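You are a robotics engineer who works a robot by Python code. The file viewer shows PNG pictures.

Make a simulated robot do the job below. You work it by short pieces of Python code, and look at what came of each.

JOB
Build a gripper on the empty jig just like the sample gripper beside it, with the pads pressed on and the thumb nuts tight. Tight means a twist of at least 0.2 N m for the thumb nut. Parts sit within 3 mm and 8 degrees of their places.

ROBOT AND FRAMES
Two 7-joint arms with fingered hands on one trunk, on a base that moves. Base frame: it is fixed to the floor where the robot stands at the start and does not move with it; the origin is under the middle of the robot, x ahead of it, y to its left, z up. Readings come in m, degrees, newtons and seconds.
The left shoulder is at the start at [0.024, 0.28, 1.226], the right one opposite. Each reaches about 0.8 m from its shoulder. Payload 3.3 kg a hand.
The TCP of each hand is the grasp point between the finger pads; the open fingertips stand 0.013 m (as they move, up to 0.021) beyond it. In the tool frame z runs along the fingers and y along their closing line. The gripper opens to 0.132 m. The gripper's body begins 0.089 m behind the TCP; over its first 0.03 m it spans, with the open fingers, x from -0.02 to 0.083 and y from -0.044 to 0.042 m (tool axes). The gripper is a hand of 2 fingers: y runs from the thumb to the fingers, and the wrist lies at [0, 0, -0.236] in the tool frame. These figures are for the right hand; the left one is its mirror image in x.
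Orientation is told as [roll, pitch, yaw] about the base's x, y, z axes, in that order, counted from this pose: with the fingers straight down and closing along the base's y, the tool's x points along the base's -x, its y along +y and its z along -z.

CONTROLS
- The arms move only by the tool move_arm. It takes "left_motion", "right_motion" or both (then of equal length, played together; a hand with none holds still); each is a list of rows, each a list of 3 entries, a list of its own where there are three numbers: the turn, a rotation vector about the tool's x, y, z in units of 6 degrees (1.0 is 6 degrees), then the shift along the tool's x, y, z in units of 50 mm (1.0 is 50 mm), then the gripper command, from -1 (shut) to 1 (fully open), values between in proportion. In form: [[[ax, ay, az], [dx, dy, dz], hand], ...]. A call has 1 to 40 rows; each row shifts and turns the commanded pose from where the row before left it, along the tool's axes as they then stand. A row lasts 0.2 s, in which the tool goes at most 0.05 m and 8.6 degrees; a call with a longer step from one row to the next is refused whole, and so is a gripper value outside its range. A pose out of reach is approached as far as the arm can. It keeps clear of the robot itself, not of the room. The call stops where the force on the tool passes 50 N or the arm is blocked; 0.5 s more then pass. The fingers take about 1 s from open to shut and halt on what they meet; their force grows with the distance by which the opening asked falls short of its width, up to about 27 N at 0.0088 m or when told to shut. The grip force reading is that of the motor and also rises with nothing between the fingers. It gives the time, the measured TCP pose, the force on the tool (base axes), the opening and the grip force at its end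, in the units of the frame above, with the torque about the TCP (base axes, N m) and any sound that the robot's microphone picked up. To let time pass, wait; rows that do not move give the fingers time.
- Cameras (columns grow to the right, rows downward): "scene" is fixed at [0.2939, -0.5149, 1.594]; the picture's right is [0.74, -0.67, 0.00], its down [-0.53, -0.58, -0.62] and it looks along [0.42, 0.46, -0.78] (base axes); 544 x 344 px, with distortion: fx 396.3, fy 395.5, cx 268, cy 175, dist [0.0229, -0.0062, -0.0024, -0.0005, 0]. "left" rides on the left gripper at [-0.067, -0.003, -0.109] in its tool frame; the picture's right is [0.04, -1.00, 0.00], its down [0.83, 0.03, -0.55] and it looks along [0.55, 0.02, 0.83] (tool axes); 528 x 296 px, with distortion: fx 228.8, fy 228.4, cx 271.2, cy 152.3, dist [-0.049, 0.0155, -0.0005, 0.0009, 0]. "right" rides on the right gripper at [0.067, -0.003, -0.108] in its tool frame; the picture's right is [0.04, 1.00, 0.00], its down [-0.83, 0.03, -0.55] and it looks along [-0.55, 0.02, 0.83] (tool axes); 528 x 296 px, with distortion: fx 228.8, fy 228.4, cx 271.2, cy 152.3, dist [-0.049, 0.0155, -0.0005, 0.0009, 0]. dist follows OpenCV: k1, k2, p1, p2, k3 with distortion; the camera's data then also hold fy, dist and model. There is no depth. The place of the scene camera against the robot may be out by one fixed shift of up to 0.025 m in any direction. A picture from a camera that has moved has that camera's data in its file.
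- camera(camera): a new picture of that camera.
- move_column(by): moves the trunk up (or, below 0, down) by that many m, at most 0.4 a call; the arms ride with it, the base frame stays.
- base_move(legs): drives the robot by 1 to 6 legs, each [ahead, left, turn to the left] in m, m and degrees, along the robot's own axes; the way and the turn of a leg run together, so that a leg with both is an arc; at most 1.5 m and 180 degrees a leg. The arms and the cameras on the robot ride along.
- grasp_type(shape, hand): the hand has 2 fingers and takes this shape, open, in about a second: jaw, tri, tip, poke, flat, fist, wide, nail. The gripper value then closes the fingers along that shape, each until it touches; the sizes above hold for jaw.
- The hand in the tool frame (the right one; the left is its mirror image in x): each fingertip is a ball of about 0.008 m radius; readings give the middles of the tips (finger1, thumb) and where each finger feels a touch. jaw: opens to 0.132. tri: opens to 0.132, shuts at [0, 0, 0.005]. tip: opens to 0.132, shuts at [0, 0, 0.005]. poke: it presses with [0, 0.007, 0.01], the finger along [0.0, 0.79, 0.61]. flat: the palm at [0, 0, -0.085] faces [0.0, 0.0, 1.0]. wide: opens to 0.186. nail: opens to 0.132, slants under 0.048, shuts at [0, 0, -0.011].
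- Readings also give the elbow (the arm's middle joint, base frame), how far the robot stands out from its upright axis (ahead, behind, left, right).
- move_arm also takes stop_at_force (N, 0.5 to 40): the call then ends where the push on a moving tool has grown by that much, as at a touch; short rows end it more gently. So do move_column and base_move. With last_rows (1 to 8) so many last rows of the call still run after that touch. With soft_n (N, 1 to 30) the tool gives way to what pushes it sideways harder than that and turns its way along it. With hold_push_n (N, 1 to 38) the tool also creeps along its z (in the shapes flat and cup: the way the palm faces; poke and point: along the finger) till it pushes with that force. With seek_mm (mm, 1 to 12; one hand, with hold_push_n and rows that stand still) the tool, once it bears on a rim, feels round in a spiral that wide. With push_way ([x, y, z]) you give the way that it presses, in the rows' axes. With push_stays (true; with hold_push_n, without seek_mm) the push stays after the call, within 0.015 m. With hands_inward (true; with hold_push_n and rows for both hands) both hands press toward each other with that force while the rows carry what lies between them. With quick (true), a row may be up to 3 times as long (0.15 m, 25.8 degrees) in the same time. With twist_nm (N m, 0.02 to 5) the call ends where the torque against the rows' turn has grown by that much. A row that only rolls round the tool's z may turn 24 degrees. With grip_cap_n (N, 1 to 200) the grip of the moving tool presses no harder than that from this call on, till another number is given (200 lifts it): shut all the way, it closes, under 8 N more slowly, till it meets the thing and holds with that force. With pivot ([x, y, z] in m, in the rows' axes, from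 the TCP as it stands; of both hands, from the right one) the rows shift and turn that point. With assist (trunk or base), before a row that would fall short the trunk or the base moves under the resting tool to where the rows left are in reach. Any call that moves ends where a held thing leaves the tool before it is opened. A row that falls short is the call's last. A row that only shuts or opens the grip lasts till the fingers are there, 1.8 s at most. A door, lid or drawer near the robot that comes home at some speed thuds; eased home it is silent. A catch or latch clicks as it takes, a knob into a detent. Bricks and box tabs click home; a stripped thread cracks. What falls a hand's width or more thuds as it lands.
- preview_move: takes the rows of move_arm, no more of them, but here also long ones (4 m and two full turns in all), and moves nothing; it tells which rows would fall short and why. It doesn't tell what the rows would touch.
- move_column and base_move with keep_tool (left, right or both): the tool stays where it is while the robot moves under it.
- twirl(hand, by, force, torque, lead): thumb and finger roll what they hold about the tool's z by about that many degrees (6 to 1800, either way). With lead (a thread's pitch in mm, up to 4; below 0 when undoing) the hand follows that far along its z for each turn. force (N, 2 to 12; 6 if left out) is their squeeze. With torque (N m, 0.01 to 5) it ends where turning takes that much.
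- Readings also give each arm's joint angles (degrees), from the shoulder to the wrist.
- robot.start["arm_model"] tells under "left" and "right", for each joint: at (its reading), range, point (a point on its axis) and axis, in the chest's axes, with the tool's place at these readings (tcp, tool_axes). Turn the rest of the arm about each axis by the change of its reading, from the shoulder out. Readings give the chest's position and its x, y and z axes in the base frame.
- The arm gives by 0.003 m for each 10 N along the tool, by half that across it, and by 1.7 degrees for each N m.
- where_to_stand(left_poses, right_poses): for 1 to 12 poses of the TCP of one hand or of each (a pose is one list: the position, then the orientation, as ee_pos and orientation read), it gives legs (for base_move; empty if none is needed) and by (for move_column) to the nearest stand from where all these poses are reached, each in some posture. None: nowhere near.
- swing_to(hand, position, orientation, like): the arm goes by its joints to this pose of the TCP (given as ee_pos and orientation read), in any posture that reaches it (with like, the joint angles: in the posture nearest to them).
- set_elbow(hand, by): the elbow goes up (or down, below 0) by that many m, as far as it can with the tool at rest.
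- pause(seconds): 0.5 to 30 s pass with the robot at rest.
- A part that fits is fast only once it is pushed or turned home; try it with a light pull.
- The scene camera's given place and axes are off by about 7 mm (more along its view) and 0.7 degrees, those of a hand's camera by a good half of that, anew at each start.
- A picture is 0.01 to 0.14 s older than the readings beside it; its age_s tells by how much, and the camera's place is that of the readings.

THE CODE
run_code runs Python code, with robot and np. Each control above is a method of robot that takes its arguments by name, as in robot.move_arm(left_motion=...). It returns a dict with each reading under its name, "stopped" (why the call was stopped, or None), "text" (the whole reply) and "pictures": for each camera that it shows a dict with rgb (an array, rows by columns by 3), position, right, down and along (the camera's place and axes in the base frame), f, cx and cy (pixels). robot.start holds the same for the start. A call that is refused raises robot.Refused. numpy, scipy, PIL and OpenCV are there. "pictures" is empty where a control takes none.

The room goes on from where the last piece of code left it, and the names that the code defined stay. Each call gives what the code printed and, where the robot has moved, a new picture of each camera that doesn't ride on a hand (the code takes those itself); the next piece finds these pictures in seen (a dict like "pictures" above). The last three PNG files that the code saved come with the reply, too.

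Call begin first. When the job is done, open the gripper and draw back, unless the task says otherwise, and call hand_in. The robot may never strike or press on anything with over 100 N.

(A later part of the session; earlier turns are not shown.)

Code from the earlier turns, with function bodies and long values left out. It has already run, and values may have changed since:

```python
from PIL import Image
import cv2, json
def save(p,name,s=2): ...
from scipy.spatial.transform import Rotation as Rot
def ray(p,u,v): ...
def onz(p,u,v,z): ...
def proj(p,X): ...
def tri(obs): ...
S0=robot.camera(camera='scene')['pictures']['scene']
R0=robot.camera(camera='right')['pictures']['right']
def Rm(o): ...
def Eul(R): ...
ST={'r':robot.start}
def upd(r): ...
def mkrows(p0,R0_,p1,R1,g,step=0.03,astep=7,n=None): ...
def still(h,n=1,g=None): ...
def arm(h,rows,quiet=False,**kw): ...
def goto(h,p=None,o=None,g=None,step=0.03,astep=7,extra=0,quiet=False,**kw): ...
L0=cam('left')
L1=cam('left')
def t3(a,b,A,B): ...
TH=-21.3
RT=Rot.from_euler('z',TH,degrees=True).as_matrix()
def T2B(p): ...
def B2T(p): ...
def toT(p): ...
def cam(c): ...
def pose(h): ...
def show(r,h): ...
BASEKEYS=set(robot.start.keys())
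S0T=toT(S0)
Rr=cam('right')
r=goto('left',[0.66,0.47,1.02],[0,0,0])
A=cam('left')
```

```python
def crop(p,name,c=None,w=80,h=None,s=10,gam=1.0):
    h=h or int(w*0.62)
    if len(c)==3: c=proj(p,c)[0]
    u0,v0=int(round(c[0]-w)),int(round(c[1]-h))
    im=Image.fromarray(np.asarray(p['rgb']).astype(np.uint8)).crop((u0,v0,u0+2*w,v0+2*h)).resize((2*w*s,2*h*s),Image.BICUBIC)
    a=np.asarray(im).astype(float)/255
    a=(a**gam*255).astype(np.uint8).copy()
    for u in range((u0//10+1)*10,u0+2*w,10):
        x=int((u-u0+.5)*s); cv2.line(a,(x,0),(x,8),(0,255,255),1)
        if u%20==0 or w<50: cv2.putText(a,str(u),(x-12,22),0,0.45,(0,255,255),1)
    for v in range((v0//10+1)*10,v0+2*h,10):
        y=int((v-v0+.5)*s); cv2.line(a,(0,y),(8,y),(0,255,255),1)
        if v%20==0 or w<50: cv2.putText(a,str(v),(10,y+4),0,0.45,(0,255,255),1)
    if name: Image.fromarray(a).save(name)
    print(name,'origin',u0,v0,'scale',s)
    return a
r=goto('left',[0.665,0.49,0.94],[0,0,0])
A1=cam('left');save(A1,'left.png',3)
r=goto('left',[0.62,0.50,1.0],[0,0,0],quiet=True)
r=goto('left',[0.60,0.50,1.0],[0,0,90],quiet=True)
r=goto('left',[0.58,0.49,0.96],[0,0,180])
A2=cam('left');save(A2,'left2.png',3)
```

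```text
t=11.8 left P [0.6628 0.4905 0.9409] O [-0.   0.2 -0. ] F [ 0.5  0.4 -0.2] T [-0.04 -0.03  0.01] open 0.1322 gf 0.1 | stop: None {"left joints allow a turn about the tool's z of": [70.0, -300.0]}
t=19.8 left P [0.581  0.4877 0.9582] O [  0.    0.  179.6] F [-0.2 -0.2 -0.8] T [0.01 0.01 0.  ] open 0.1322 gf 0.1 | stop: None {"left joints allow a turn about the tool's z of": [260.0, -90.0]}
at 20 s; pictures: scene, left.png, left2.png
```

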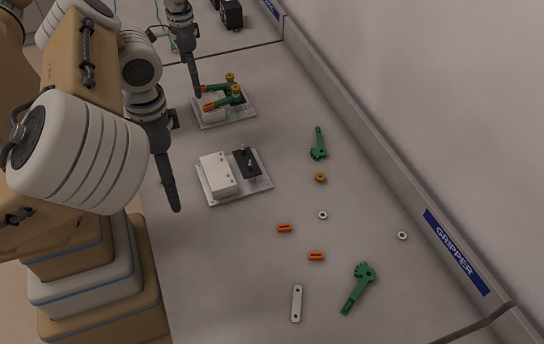

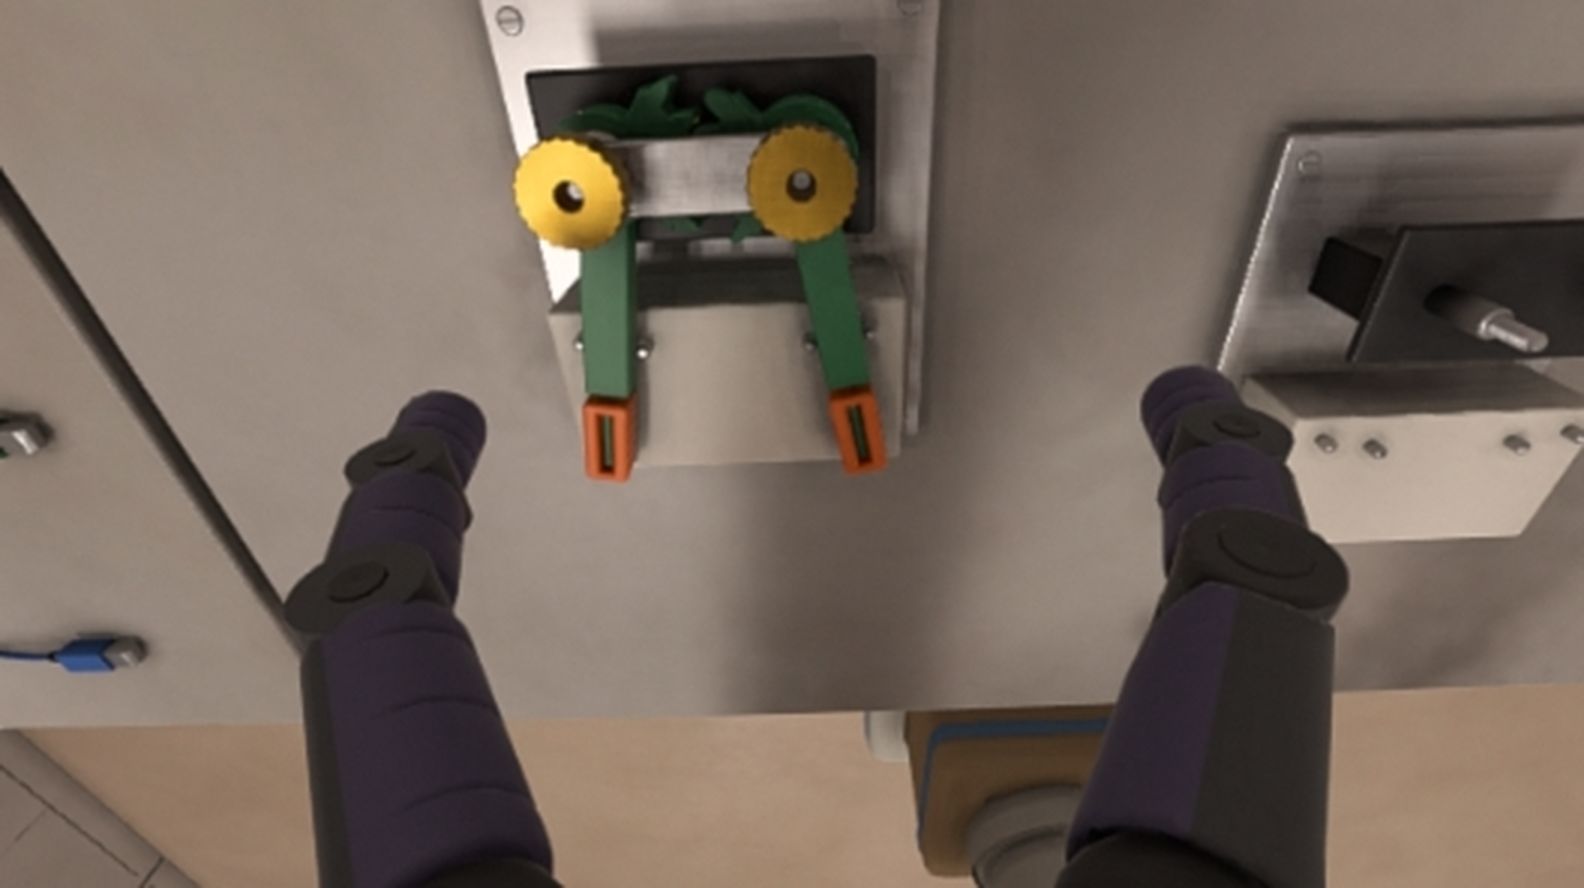

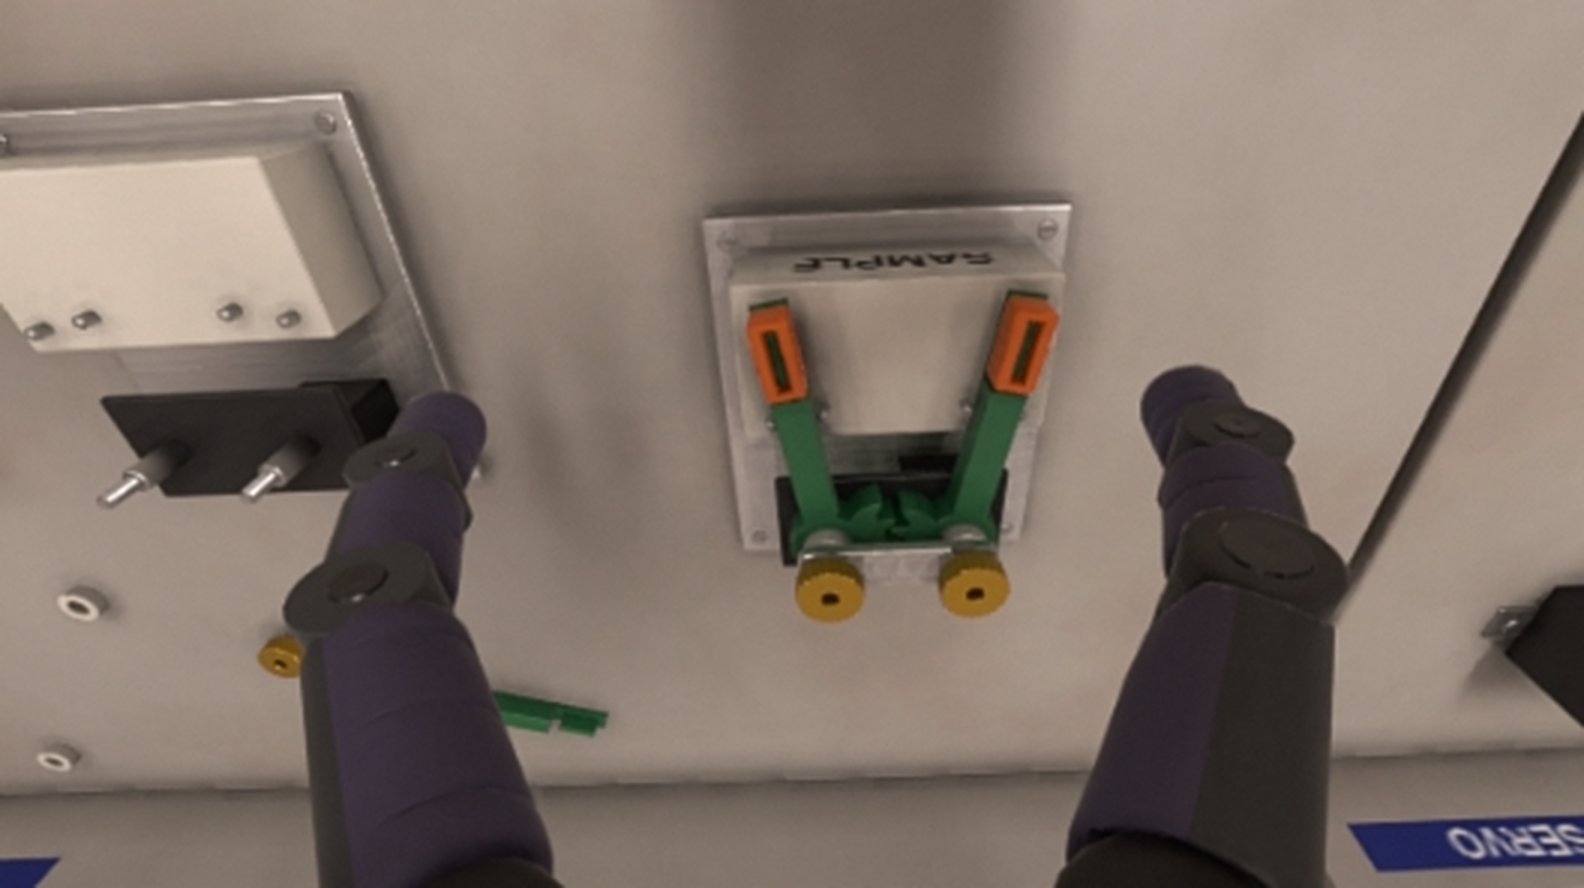

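```python
def Rt(yaw,tilt=0,tdir=0):
    # tool yaw, then lean so that the fingers point toward heading tdir by tilt degrees
    ax=np.array([np.sin(np.radians(tdir)),-np.cos(np.radians(tdir)),0])
    return Rot.from_rotvec(ax*np.radians(tilt)).as_matrix()@Rm([0,0,yaw])
print(Rt(180,30,0)[:,2])
r=goto('left',[0.66,0.49,0.96],Rt(180,0))
A3=cam('left');crop(A3,'a3.png',[0.65,0.485,0.87],w=90,s=8,gam=0.8)
r=goto('left',[0.665,0.49,0.925],Rt(180,35))
A4=cam('left');save(A4,'left2.png',3);crop(A4,'a4.png',[0.68,0.485,0.87],w=80,s=9,gam=0.8)
```

```text
[ 0.5    0.    -0.866]
t=21.0 left P [0.6594 0.4886 0.9609] O [  0.2   0.1 180. ] F [-0.6 -0.3 -0.1] T [-0.02 -0.01 -0.01] open 0.1322 gf 0.1 | stop: None {"left joints allow a turn about the tool's z of": [250.0, -120.0]}
a3.png origin 176 24 scale 8
t=22.3 left P [0.666  0.4926 0.9261] O [   0.4   35.  -179.6] F [ 0.1 -0.2  0. ] T [0.04 0.03 0.04] open 0.1322 gf 0.0 | stop: None {"left joints allow a turn about the tool's z of": [270.0, -80.0]}
a4.png origin 177 31 scale 9
at 22 s; pictures: scene, a3.png, left2.png, a4.png
```

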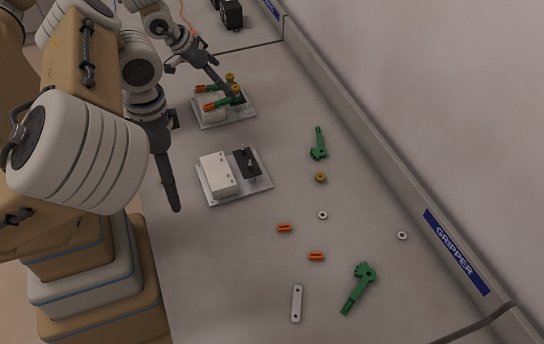

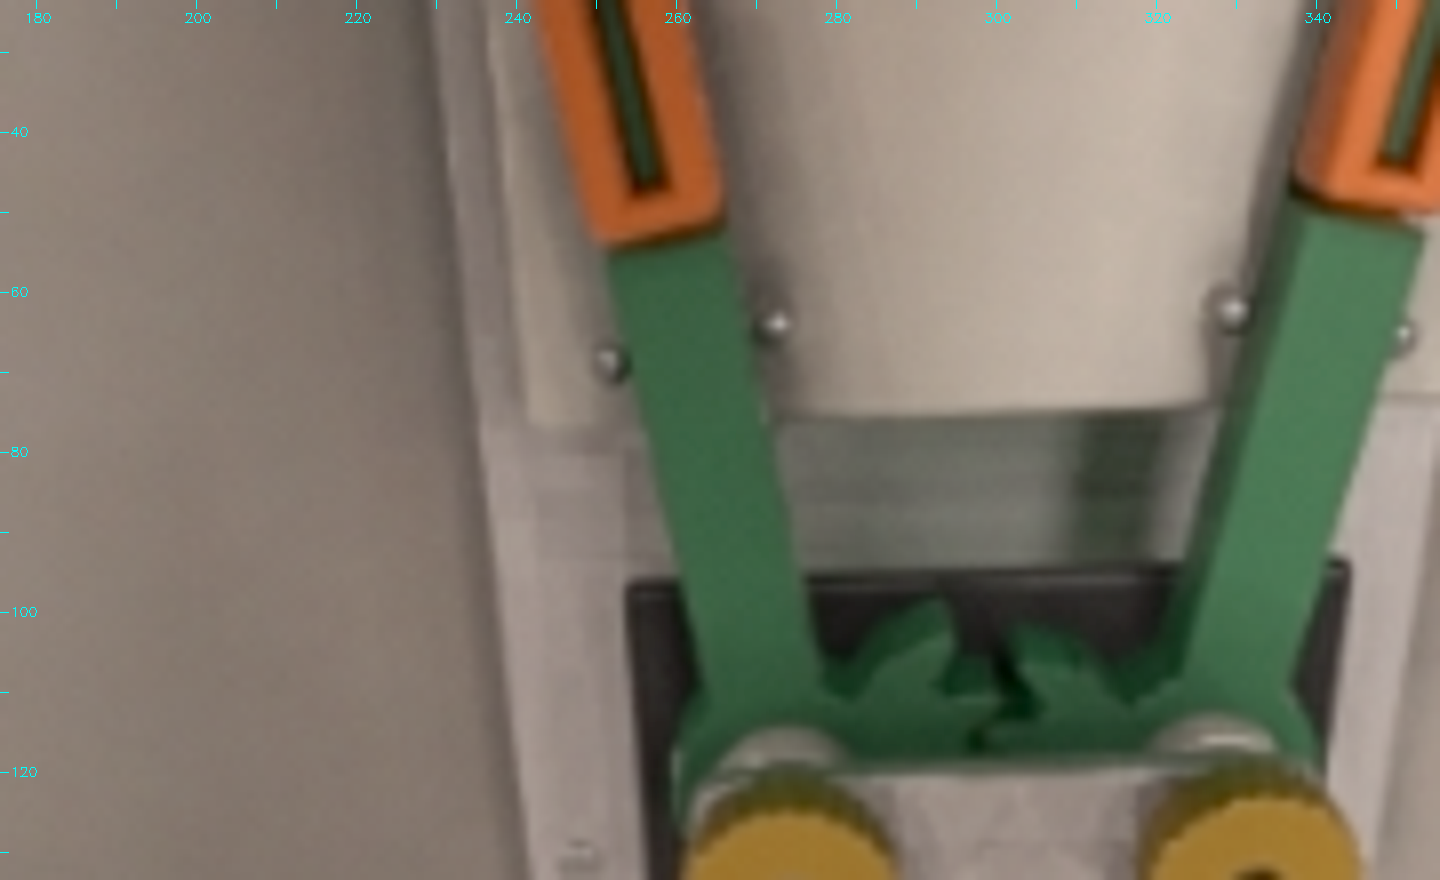

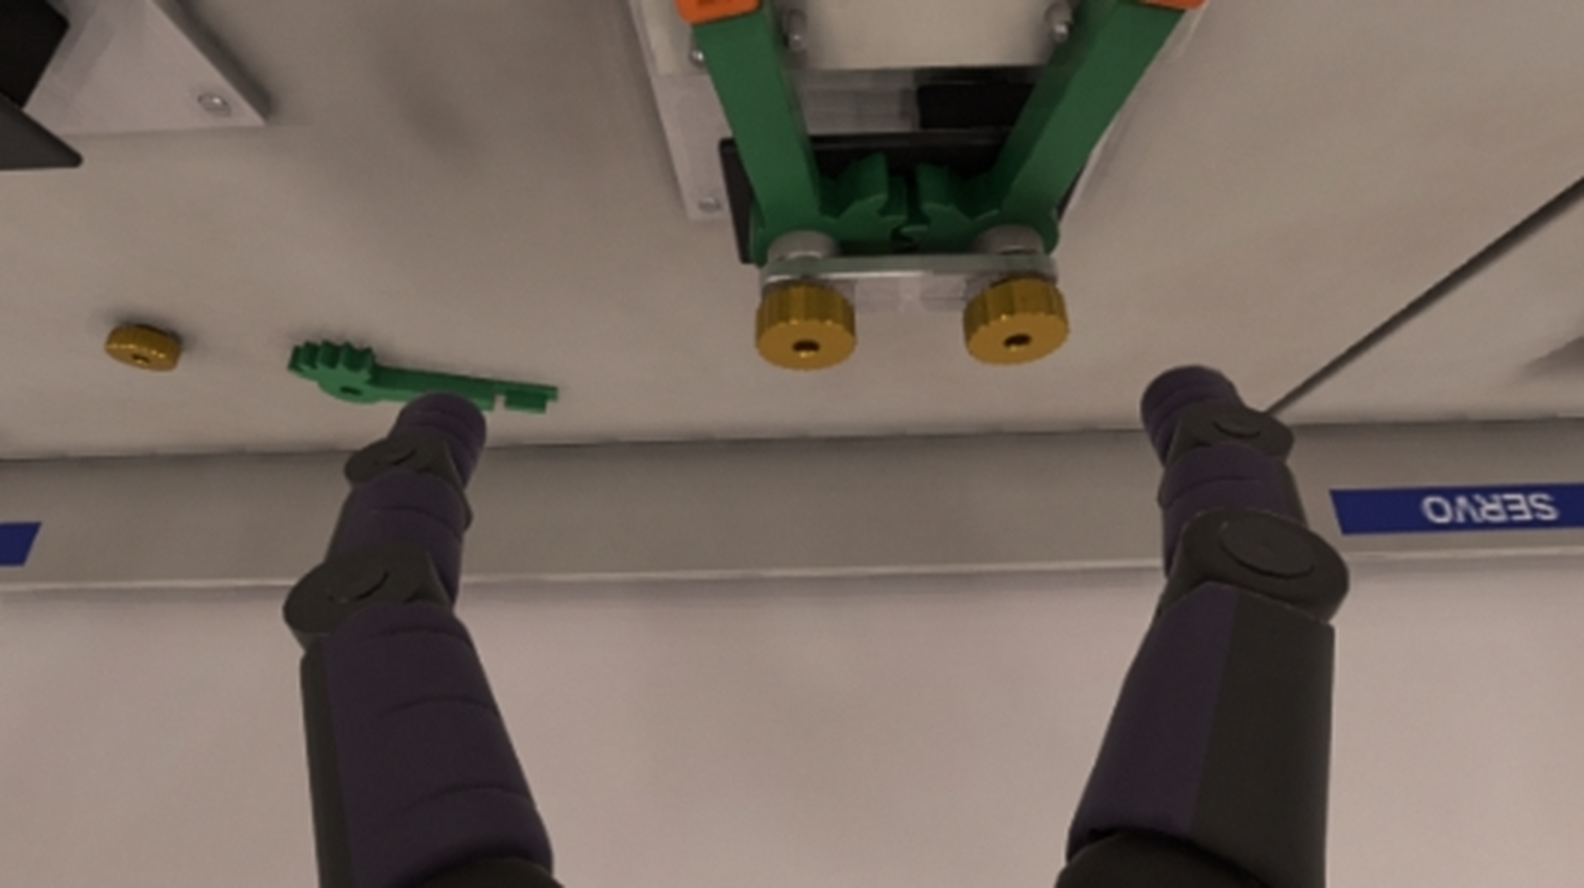

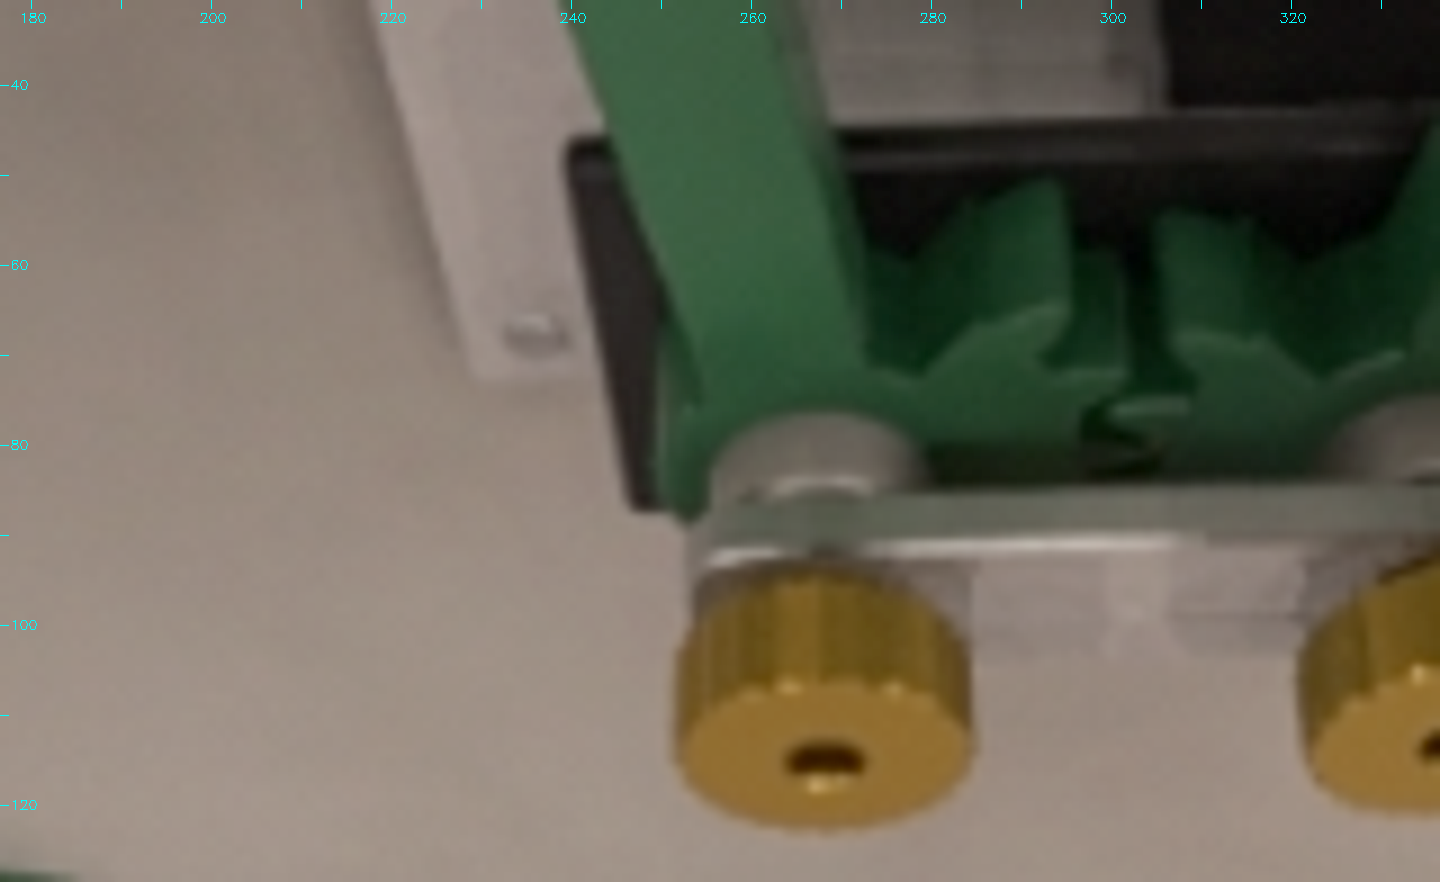

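```python
r=goto('left',[0.62,0.50,0.93],Rt(180,35))
A5=cam('left');save(A5,'a5.png',3)
r=goto('left',[0.63,0.50,0.96],Rt(180,35),quiet=True)
r=goto('left',[0.66,0.53,0.96],Rt(90,20,-90))
r=goto('left',[0.66,0.53,0.93],Rt(90,45,-90))
A6=cam('left');save(A6,'a6.png',3)
```

```text
t=23.2 left P [0.6204 0.501  0.9304] O [ -0.2  35.3 180. ] F [ 0.1  0.7 -0.5] T [-0.02 -0.02  0.  ] open 0.1322 gf 0.0 | stop: None {"left joints allow a turn about the tool's z of": [280.0, -70.0]}
t=27.2 left P [0.6594 0.5307 0.9609] O [ 0.5 20.  90.2] F [ 0.4  0.3 -0.6] T [-0.   -0.02  0.02] open 0.1322 gf 0.0 | stop: None {"left joints allow a turn about the tool's z of": [150.0, -220.0]}
t=28.4 left P [0.6598 0.53   0.9264] O [ 0.1 44.9 89.6] F [ 0.2  0.1 -0.1] T [-0.01  0.03 -0.01] open 0.1322 gf 0.1 | stop: None {"left joints allow a turn about the tool's z of": [150.0, -230.0]}
at 28 s; pictures: scene, a5.png, a6.png
```

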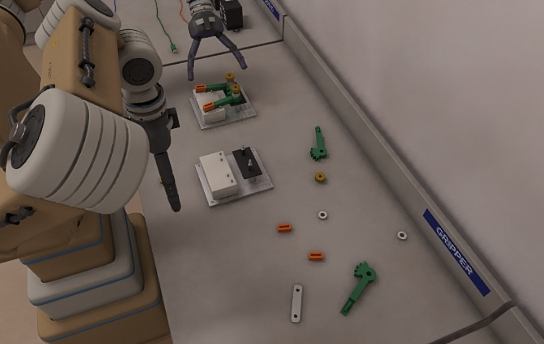

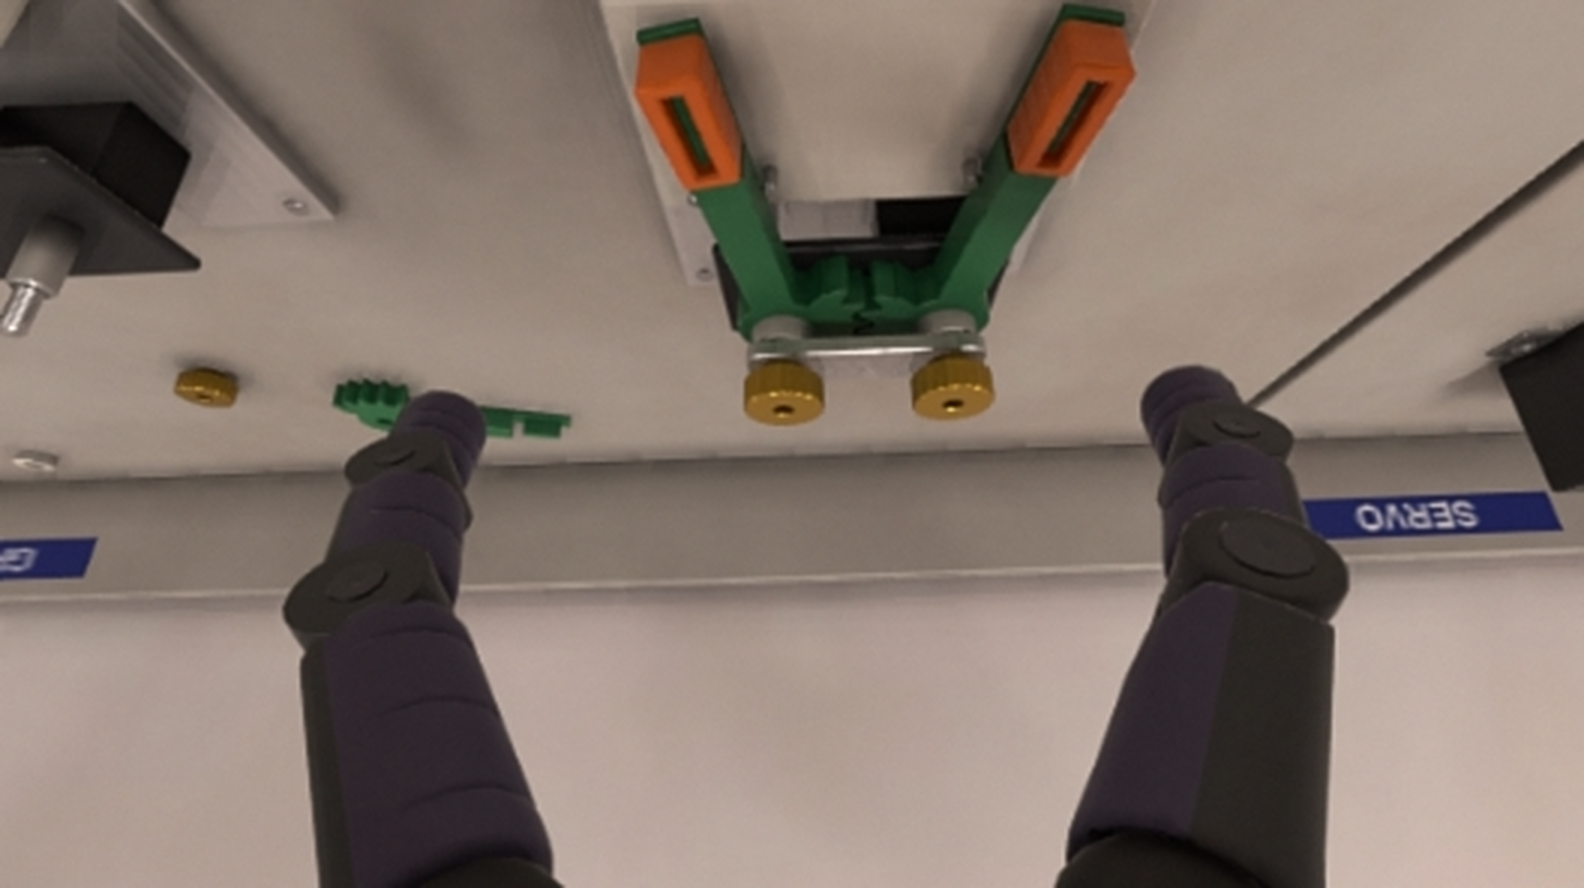

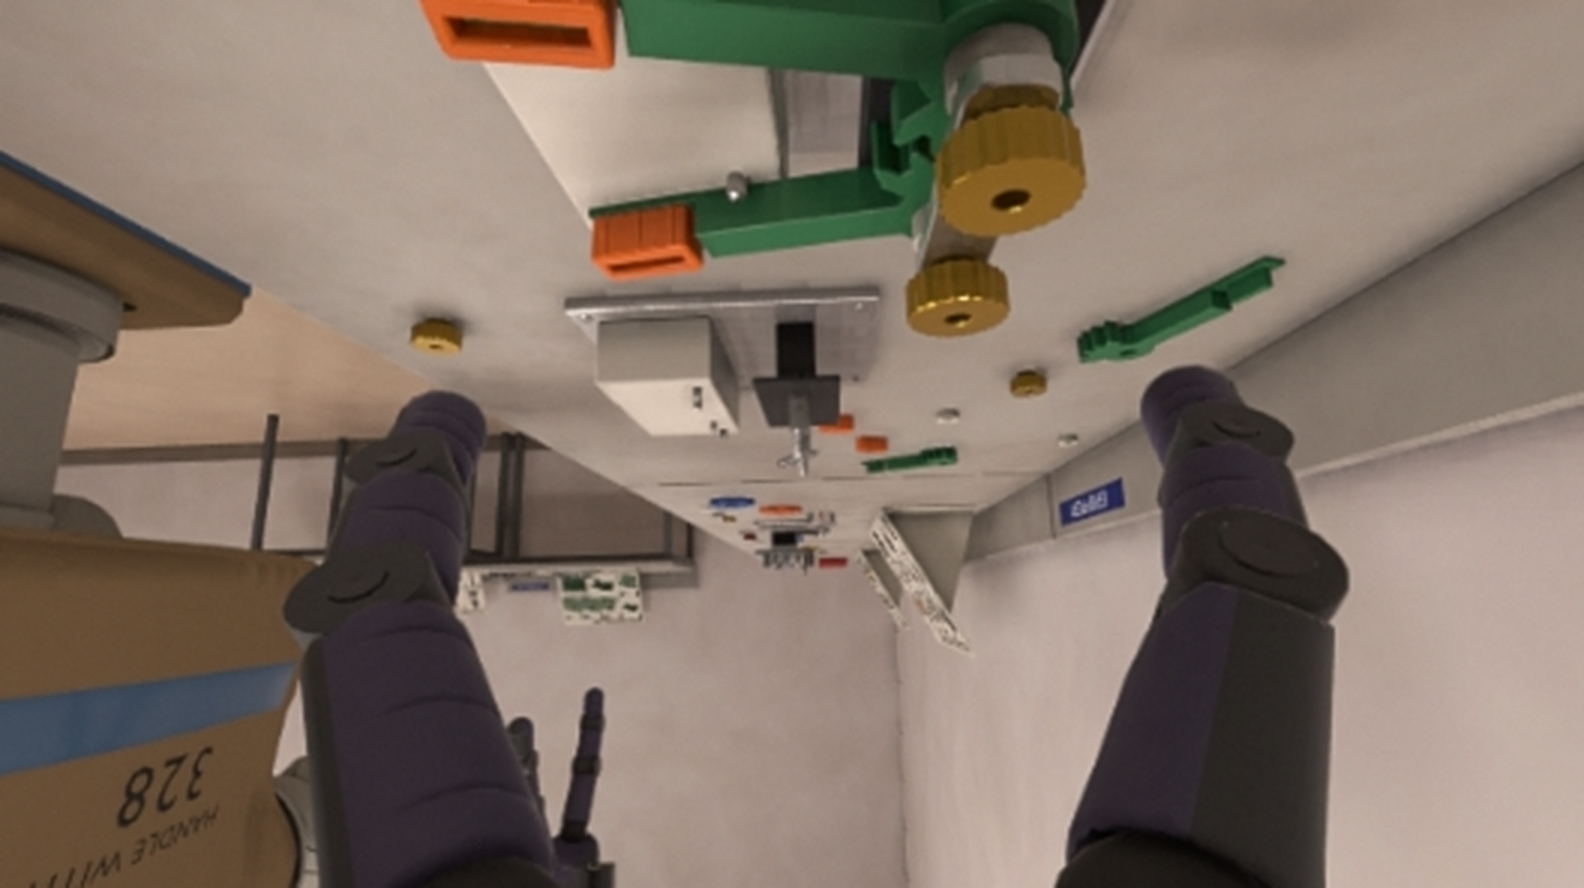

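```python
r=goto('left',[0.63,0.575,0.905],Rt(90,40,-90))
A7=cam('left');save(A7,'a7.png',3)
crop(A7,'a7c.png',[0.61,0.51,0.865],w=70,s=10,gam=0.8)
crop(A6,'a6c.png',(215,80),w=40,s=16,gam=0.8)
```

```text
t=29.3 left P [0.6318 0.5741 0.9044] O [-0.5 40.5 89.9] F [-0.4  0.   0.7] T [-0.01 -0.   -0.01] open 0.1322 gf 0.1 | stop: None {"left joints allow a turn about the tool's z of": [140.0, -230.0]}
a7c.png origin 178 81 scale 10
a6c.png origin 175 56 scale 16
at 29 s; pictures: scene, a7.png, a7c.png, a6c.png
```

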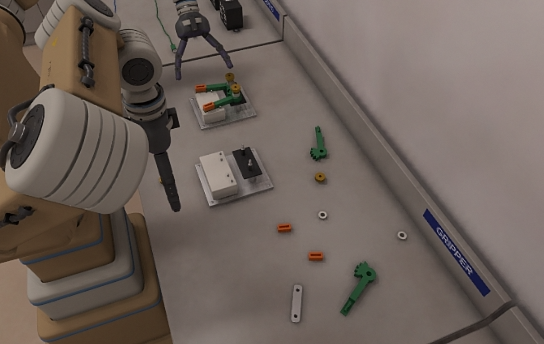

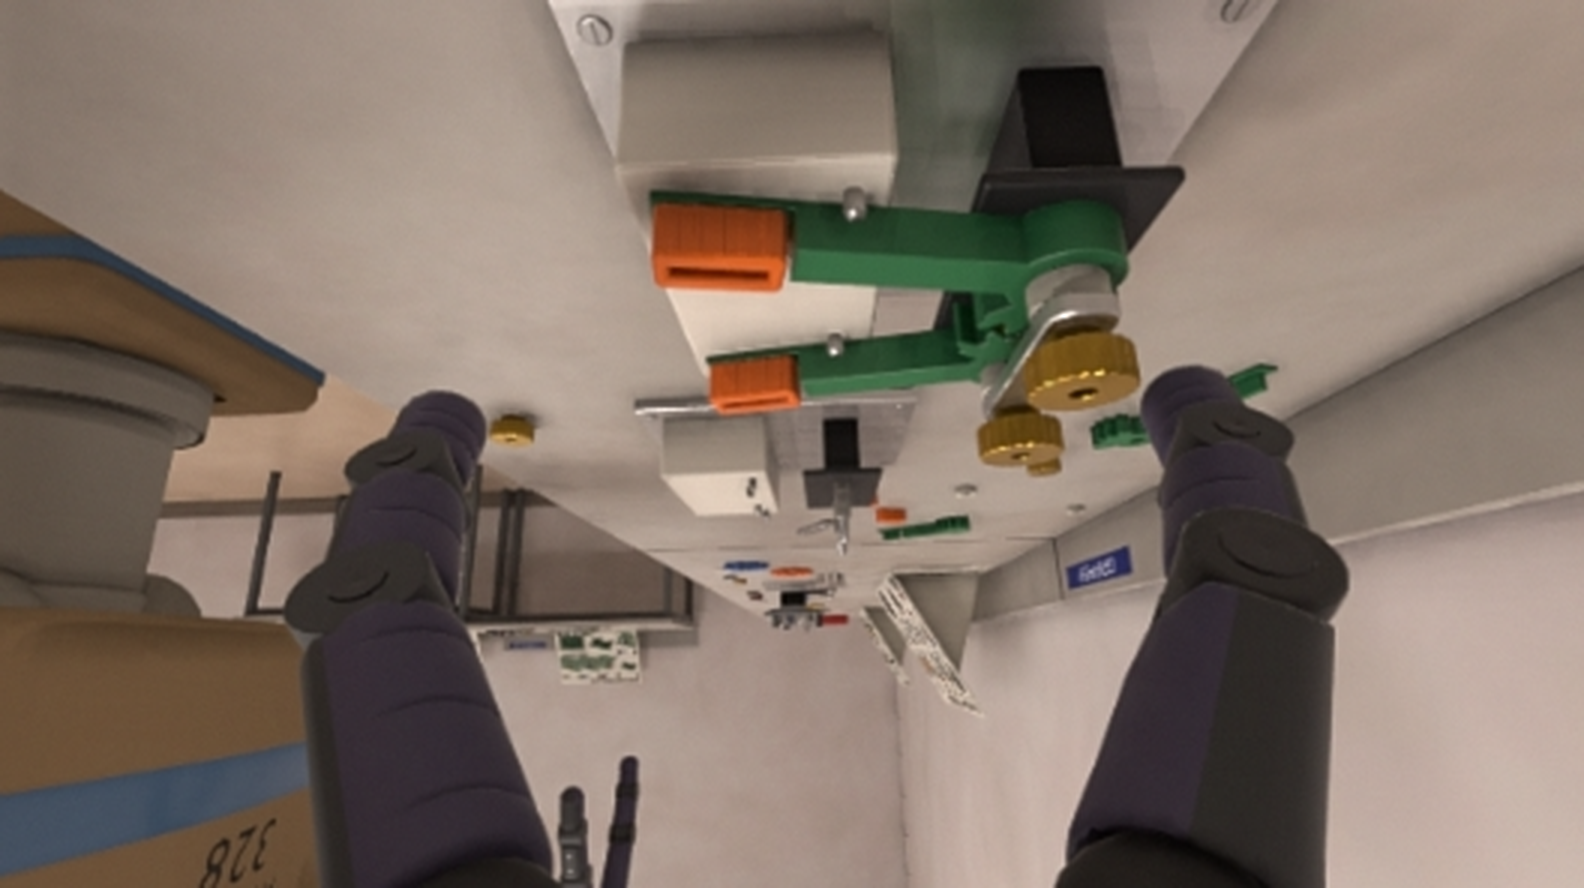

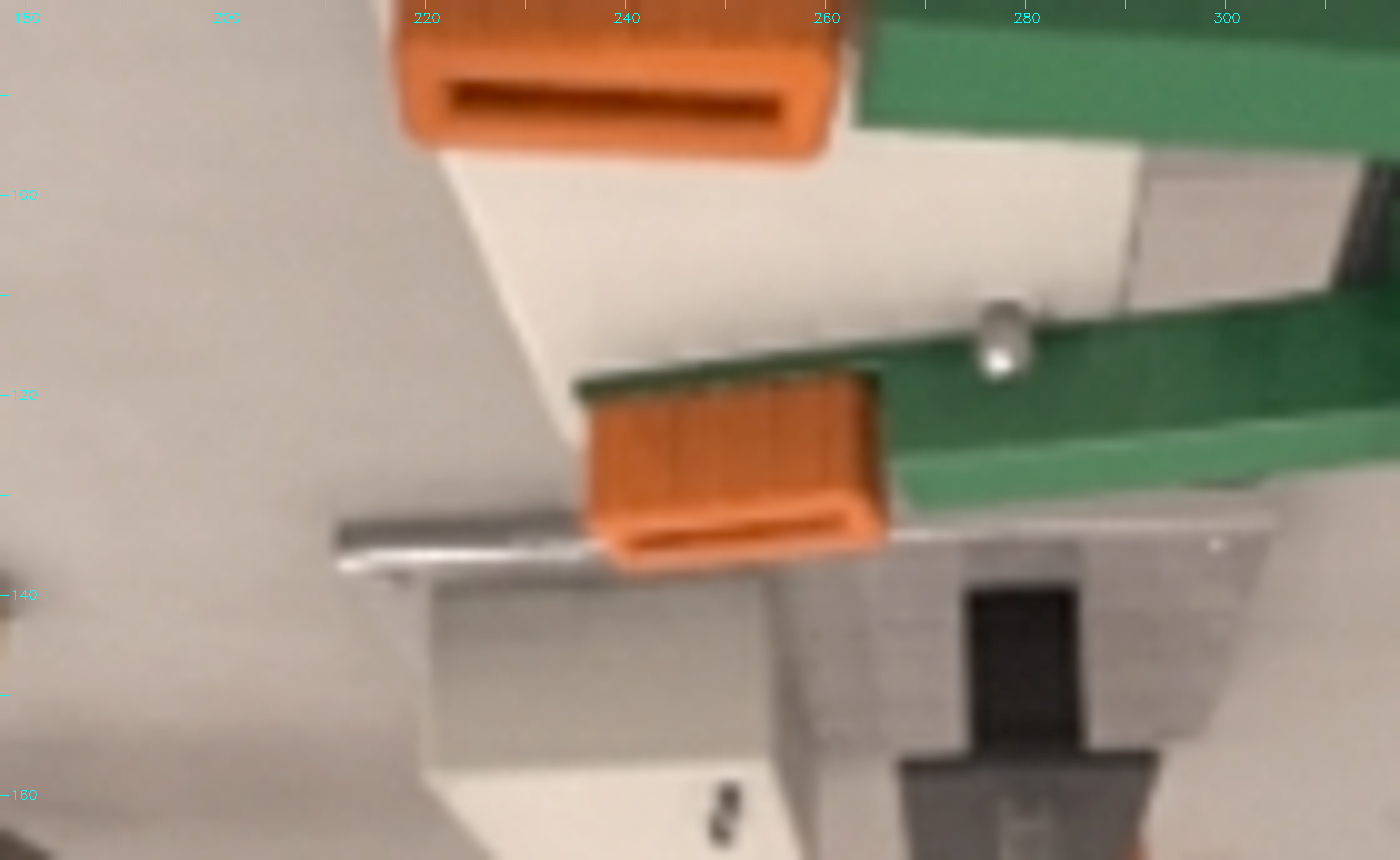

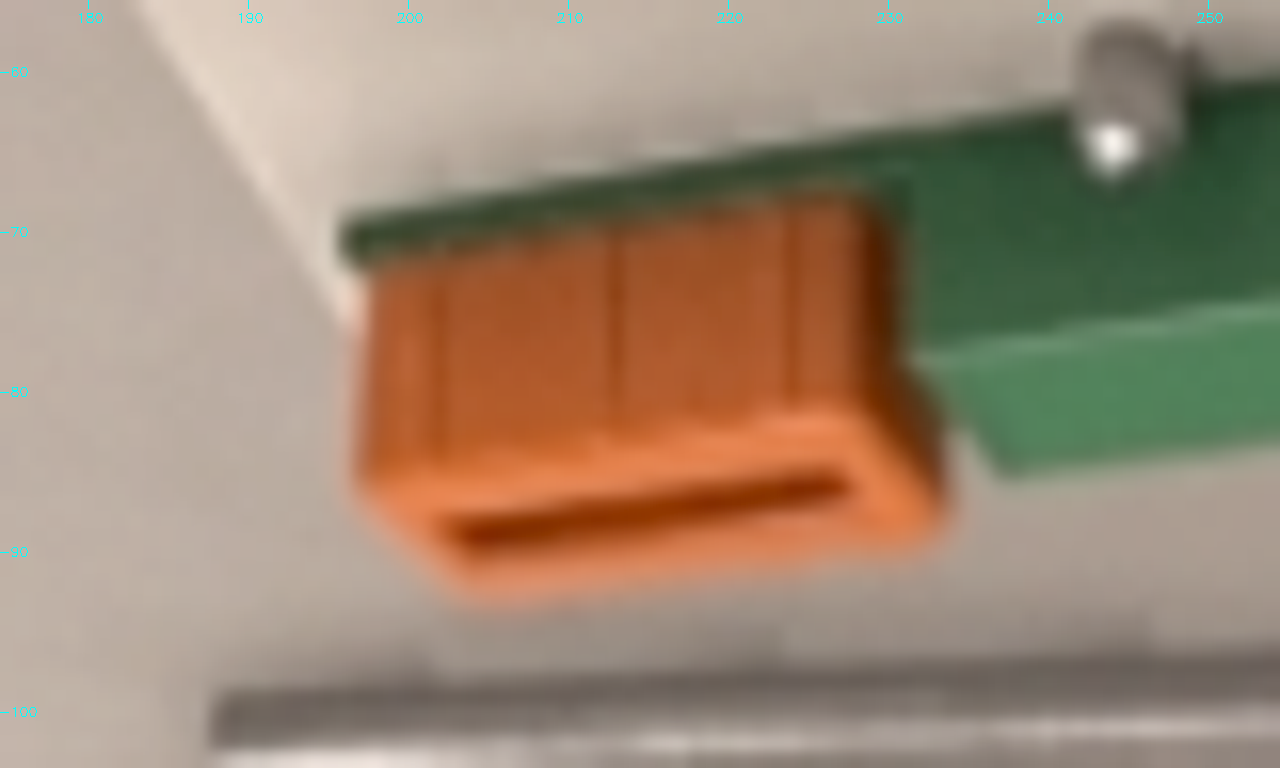

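```python
r=goto('left',[0.60,0.60,0.99],Rt(90,20,-90),quiet=True)
r=goto('left',[0.52,0.62,1.03],Rt(90,0))
V=[]
def view(h,p,R,**kw):
    r=goto(h,p,R,extra=1,**kw); q=cam(h); V.append(q); return q
q=view('right',[0.60,0.23,0.96],Rt(0)); save(q,'v0.png',3)
q=view('right',[0.64,0.23,0.925],Rt(0,10,0)); save(q,'v1.png',3)
```

```text
t=33.3 left P [0.517  0.6206 1.0297] O [-0.4 -0.1 89.7] F [ 1.   0.1 -0.6] T [-0.03 -0.   -0.01] open 0.1322 gf 0.1 | stop: None {"left joints allow a turn about the tool's z of": [150.0, -190.0]}
t=35.9 right P [0.5981 0.2293 0.9617] O [ 0.   0.1 -0.1] F [ 0.   0.8 -0.4] T [-0.02  0.02 -0.01] open 0.1321 gf 0.1 | stop: None {"right joints allow a turn about the tool's z of": [100.0, -270.0]}
t=36.9 right P [0.6386 0.2307 0.926 ] O [ -0.1 -10.2   0. ] F [-0.   0.3  0. ] T [-0.01  0.03  0.02] open 0.1321 gf 0.1 | stop: None {"right joints allow a turn about the tool's z of": [100.0, -270.0]}
at 37 s; pictures: scene, v0.png, v1.png
```

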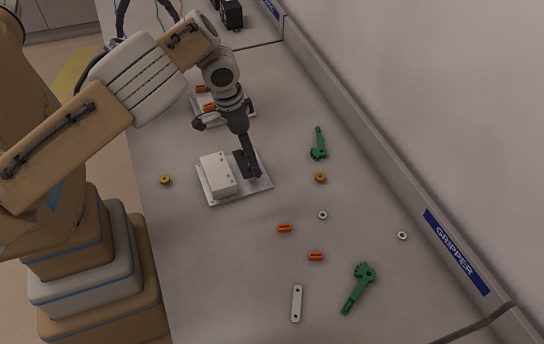

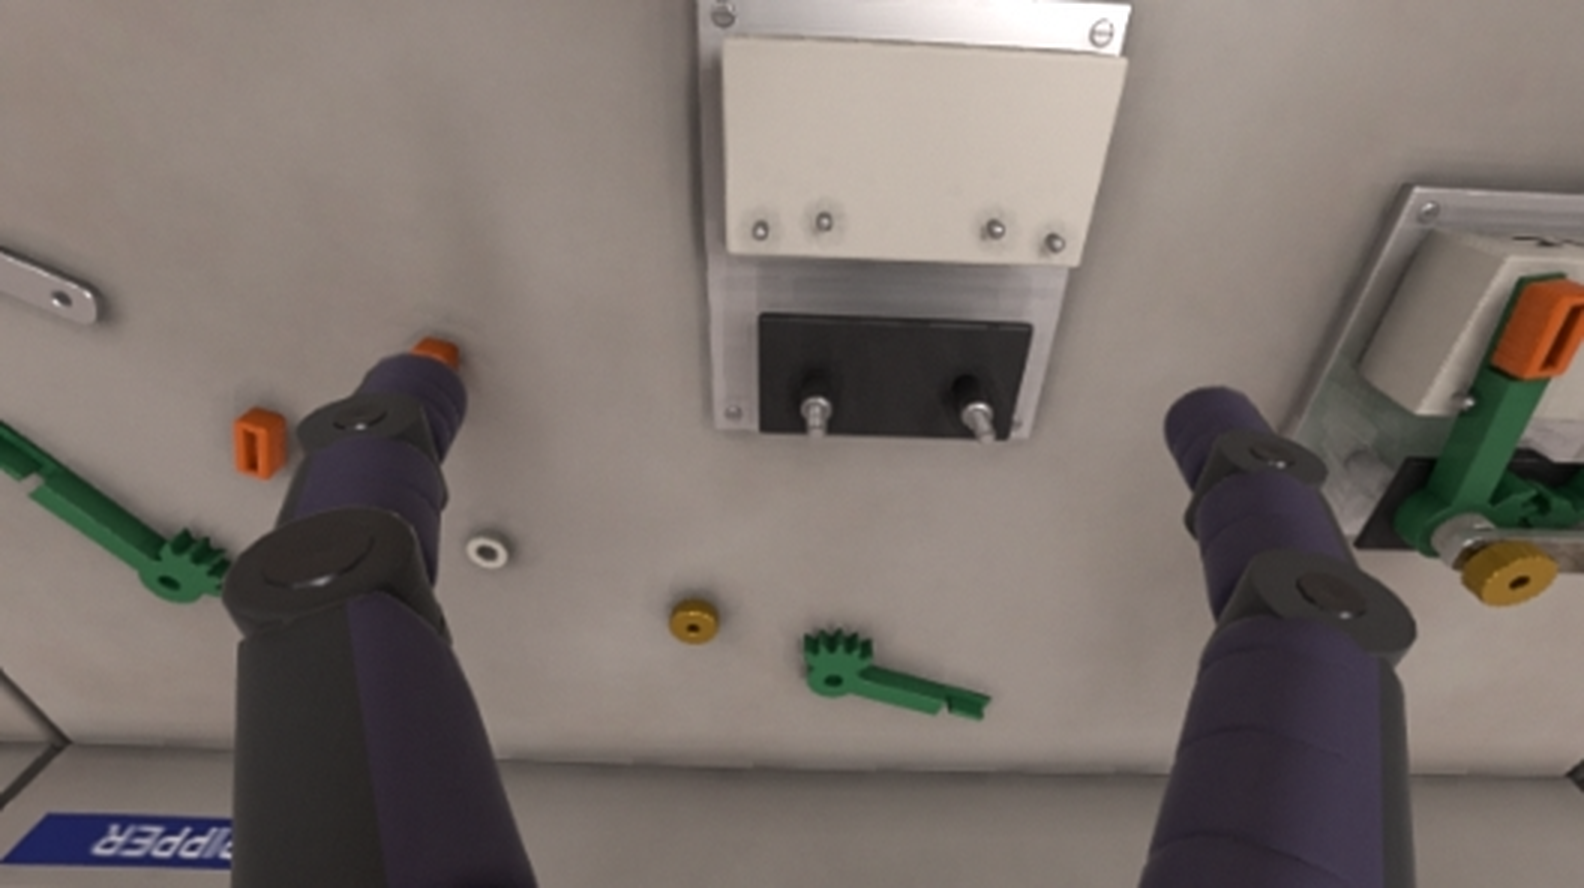

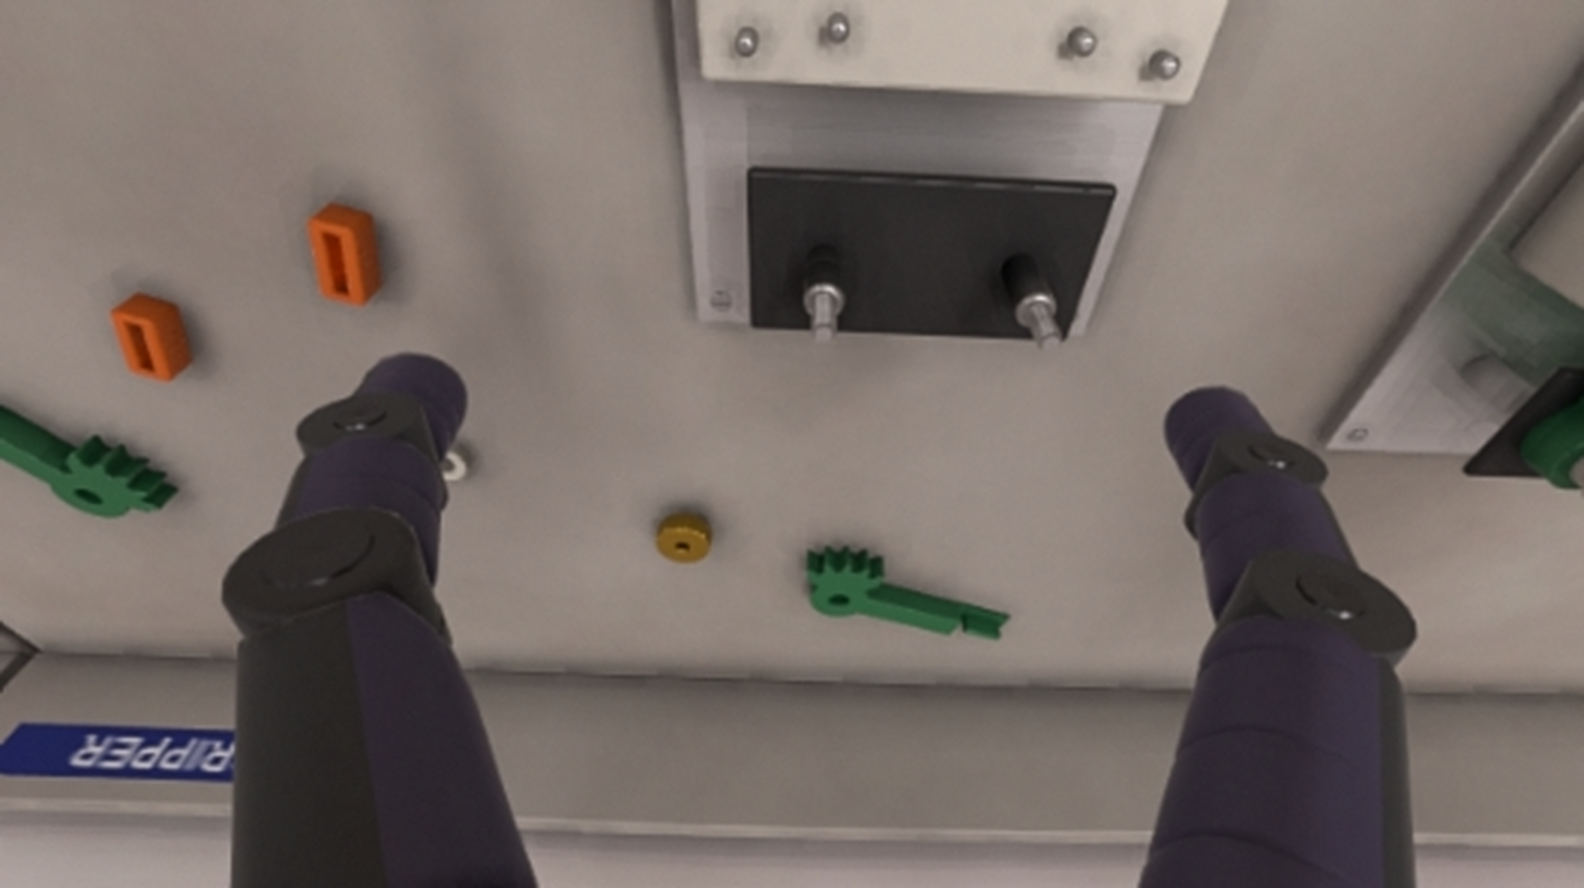

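```python
q=view('right',[0.60,0.245,0.945],Rt(-45),quiet=True)
q=view('right',[0.61,0.25,0.945],Rt(-85),quiet=True)
q=view('right',[0.60,0.24,0.945],Rt(45),quiet=True)
q=view('right',[0.61,0.22,0.93],Rt(90),quiet=True)
q=view('right',[0.61,0.16,0.92],Rt(90,30,90),quiet=True)
q=view('right',[0.61,0.24,0.94],Rt(135),quiet=True)
q=view('right',[0.61,0.24,0.935],Rt(180))
def mosaic(ims,name,cols=2):
    h=max(i.shape[0] for i in ims);w=max(i.shape[1] for i in ims)
    rows=(len(ims)+cols-1)//cols
    M=np.zeros((rows*h,cols*w,3),np.uint8)
    for k,i in enumerate(ims): M[(k//cols)*h:(k//cols)*h+i.shape[0],(k%cols)*w:(k%cols)*w+i.shape[1]]=i
    Image.fromarray(M).save(name)
mosaic([np.asarray(q['rgb']).astype(np.uint8) for q in V],'m.png',3)
```

```text
t=53.4 right P [0.608  0.2418 0.9342] O [  -0.5   -0.2 -179.7] F [0.2 0.2 0.1] T [-0.02 -0.02  0.  ] open 0.1321 gf 0.0 | stop: None {"right joints allow a turn about the tool's z of": [280.0, -90.0]}
at 53 s; pictures: scene, m.png
```

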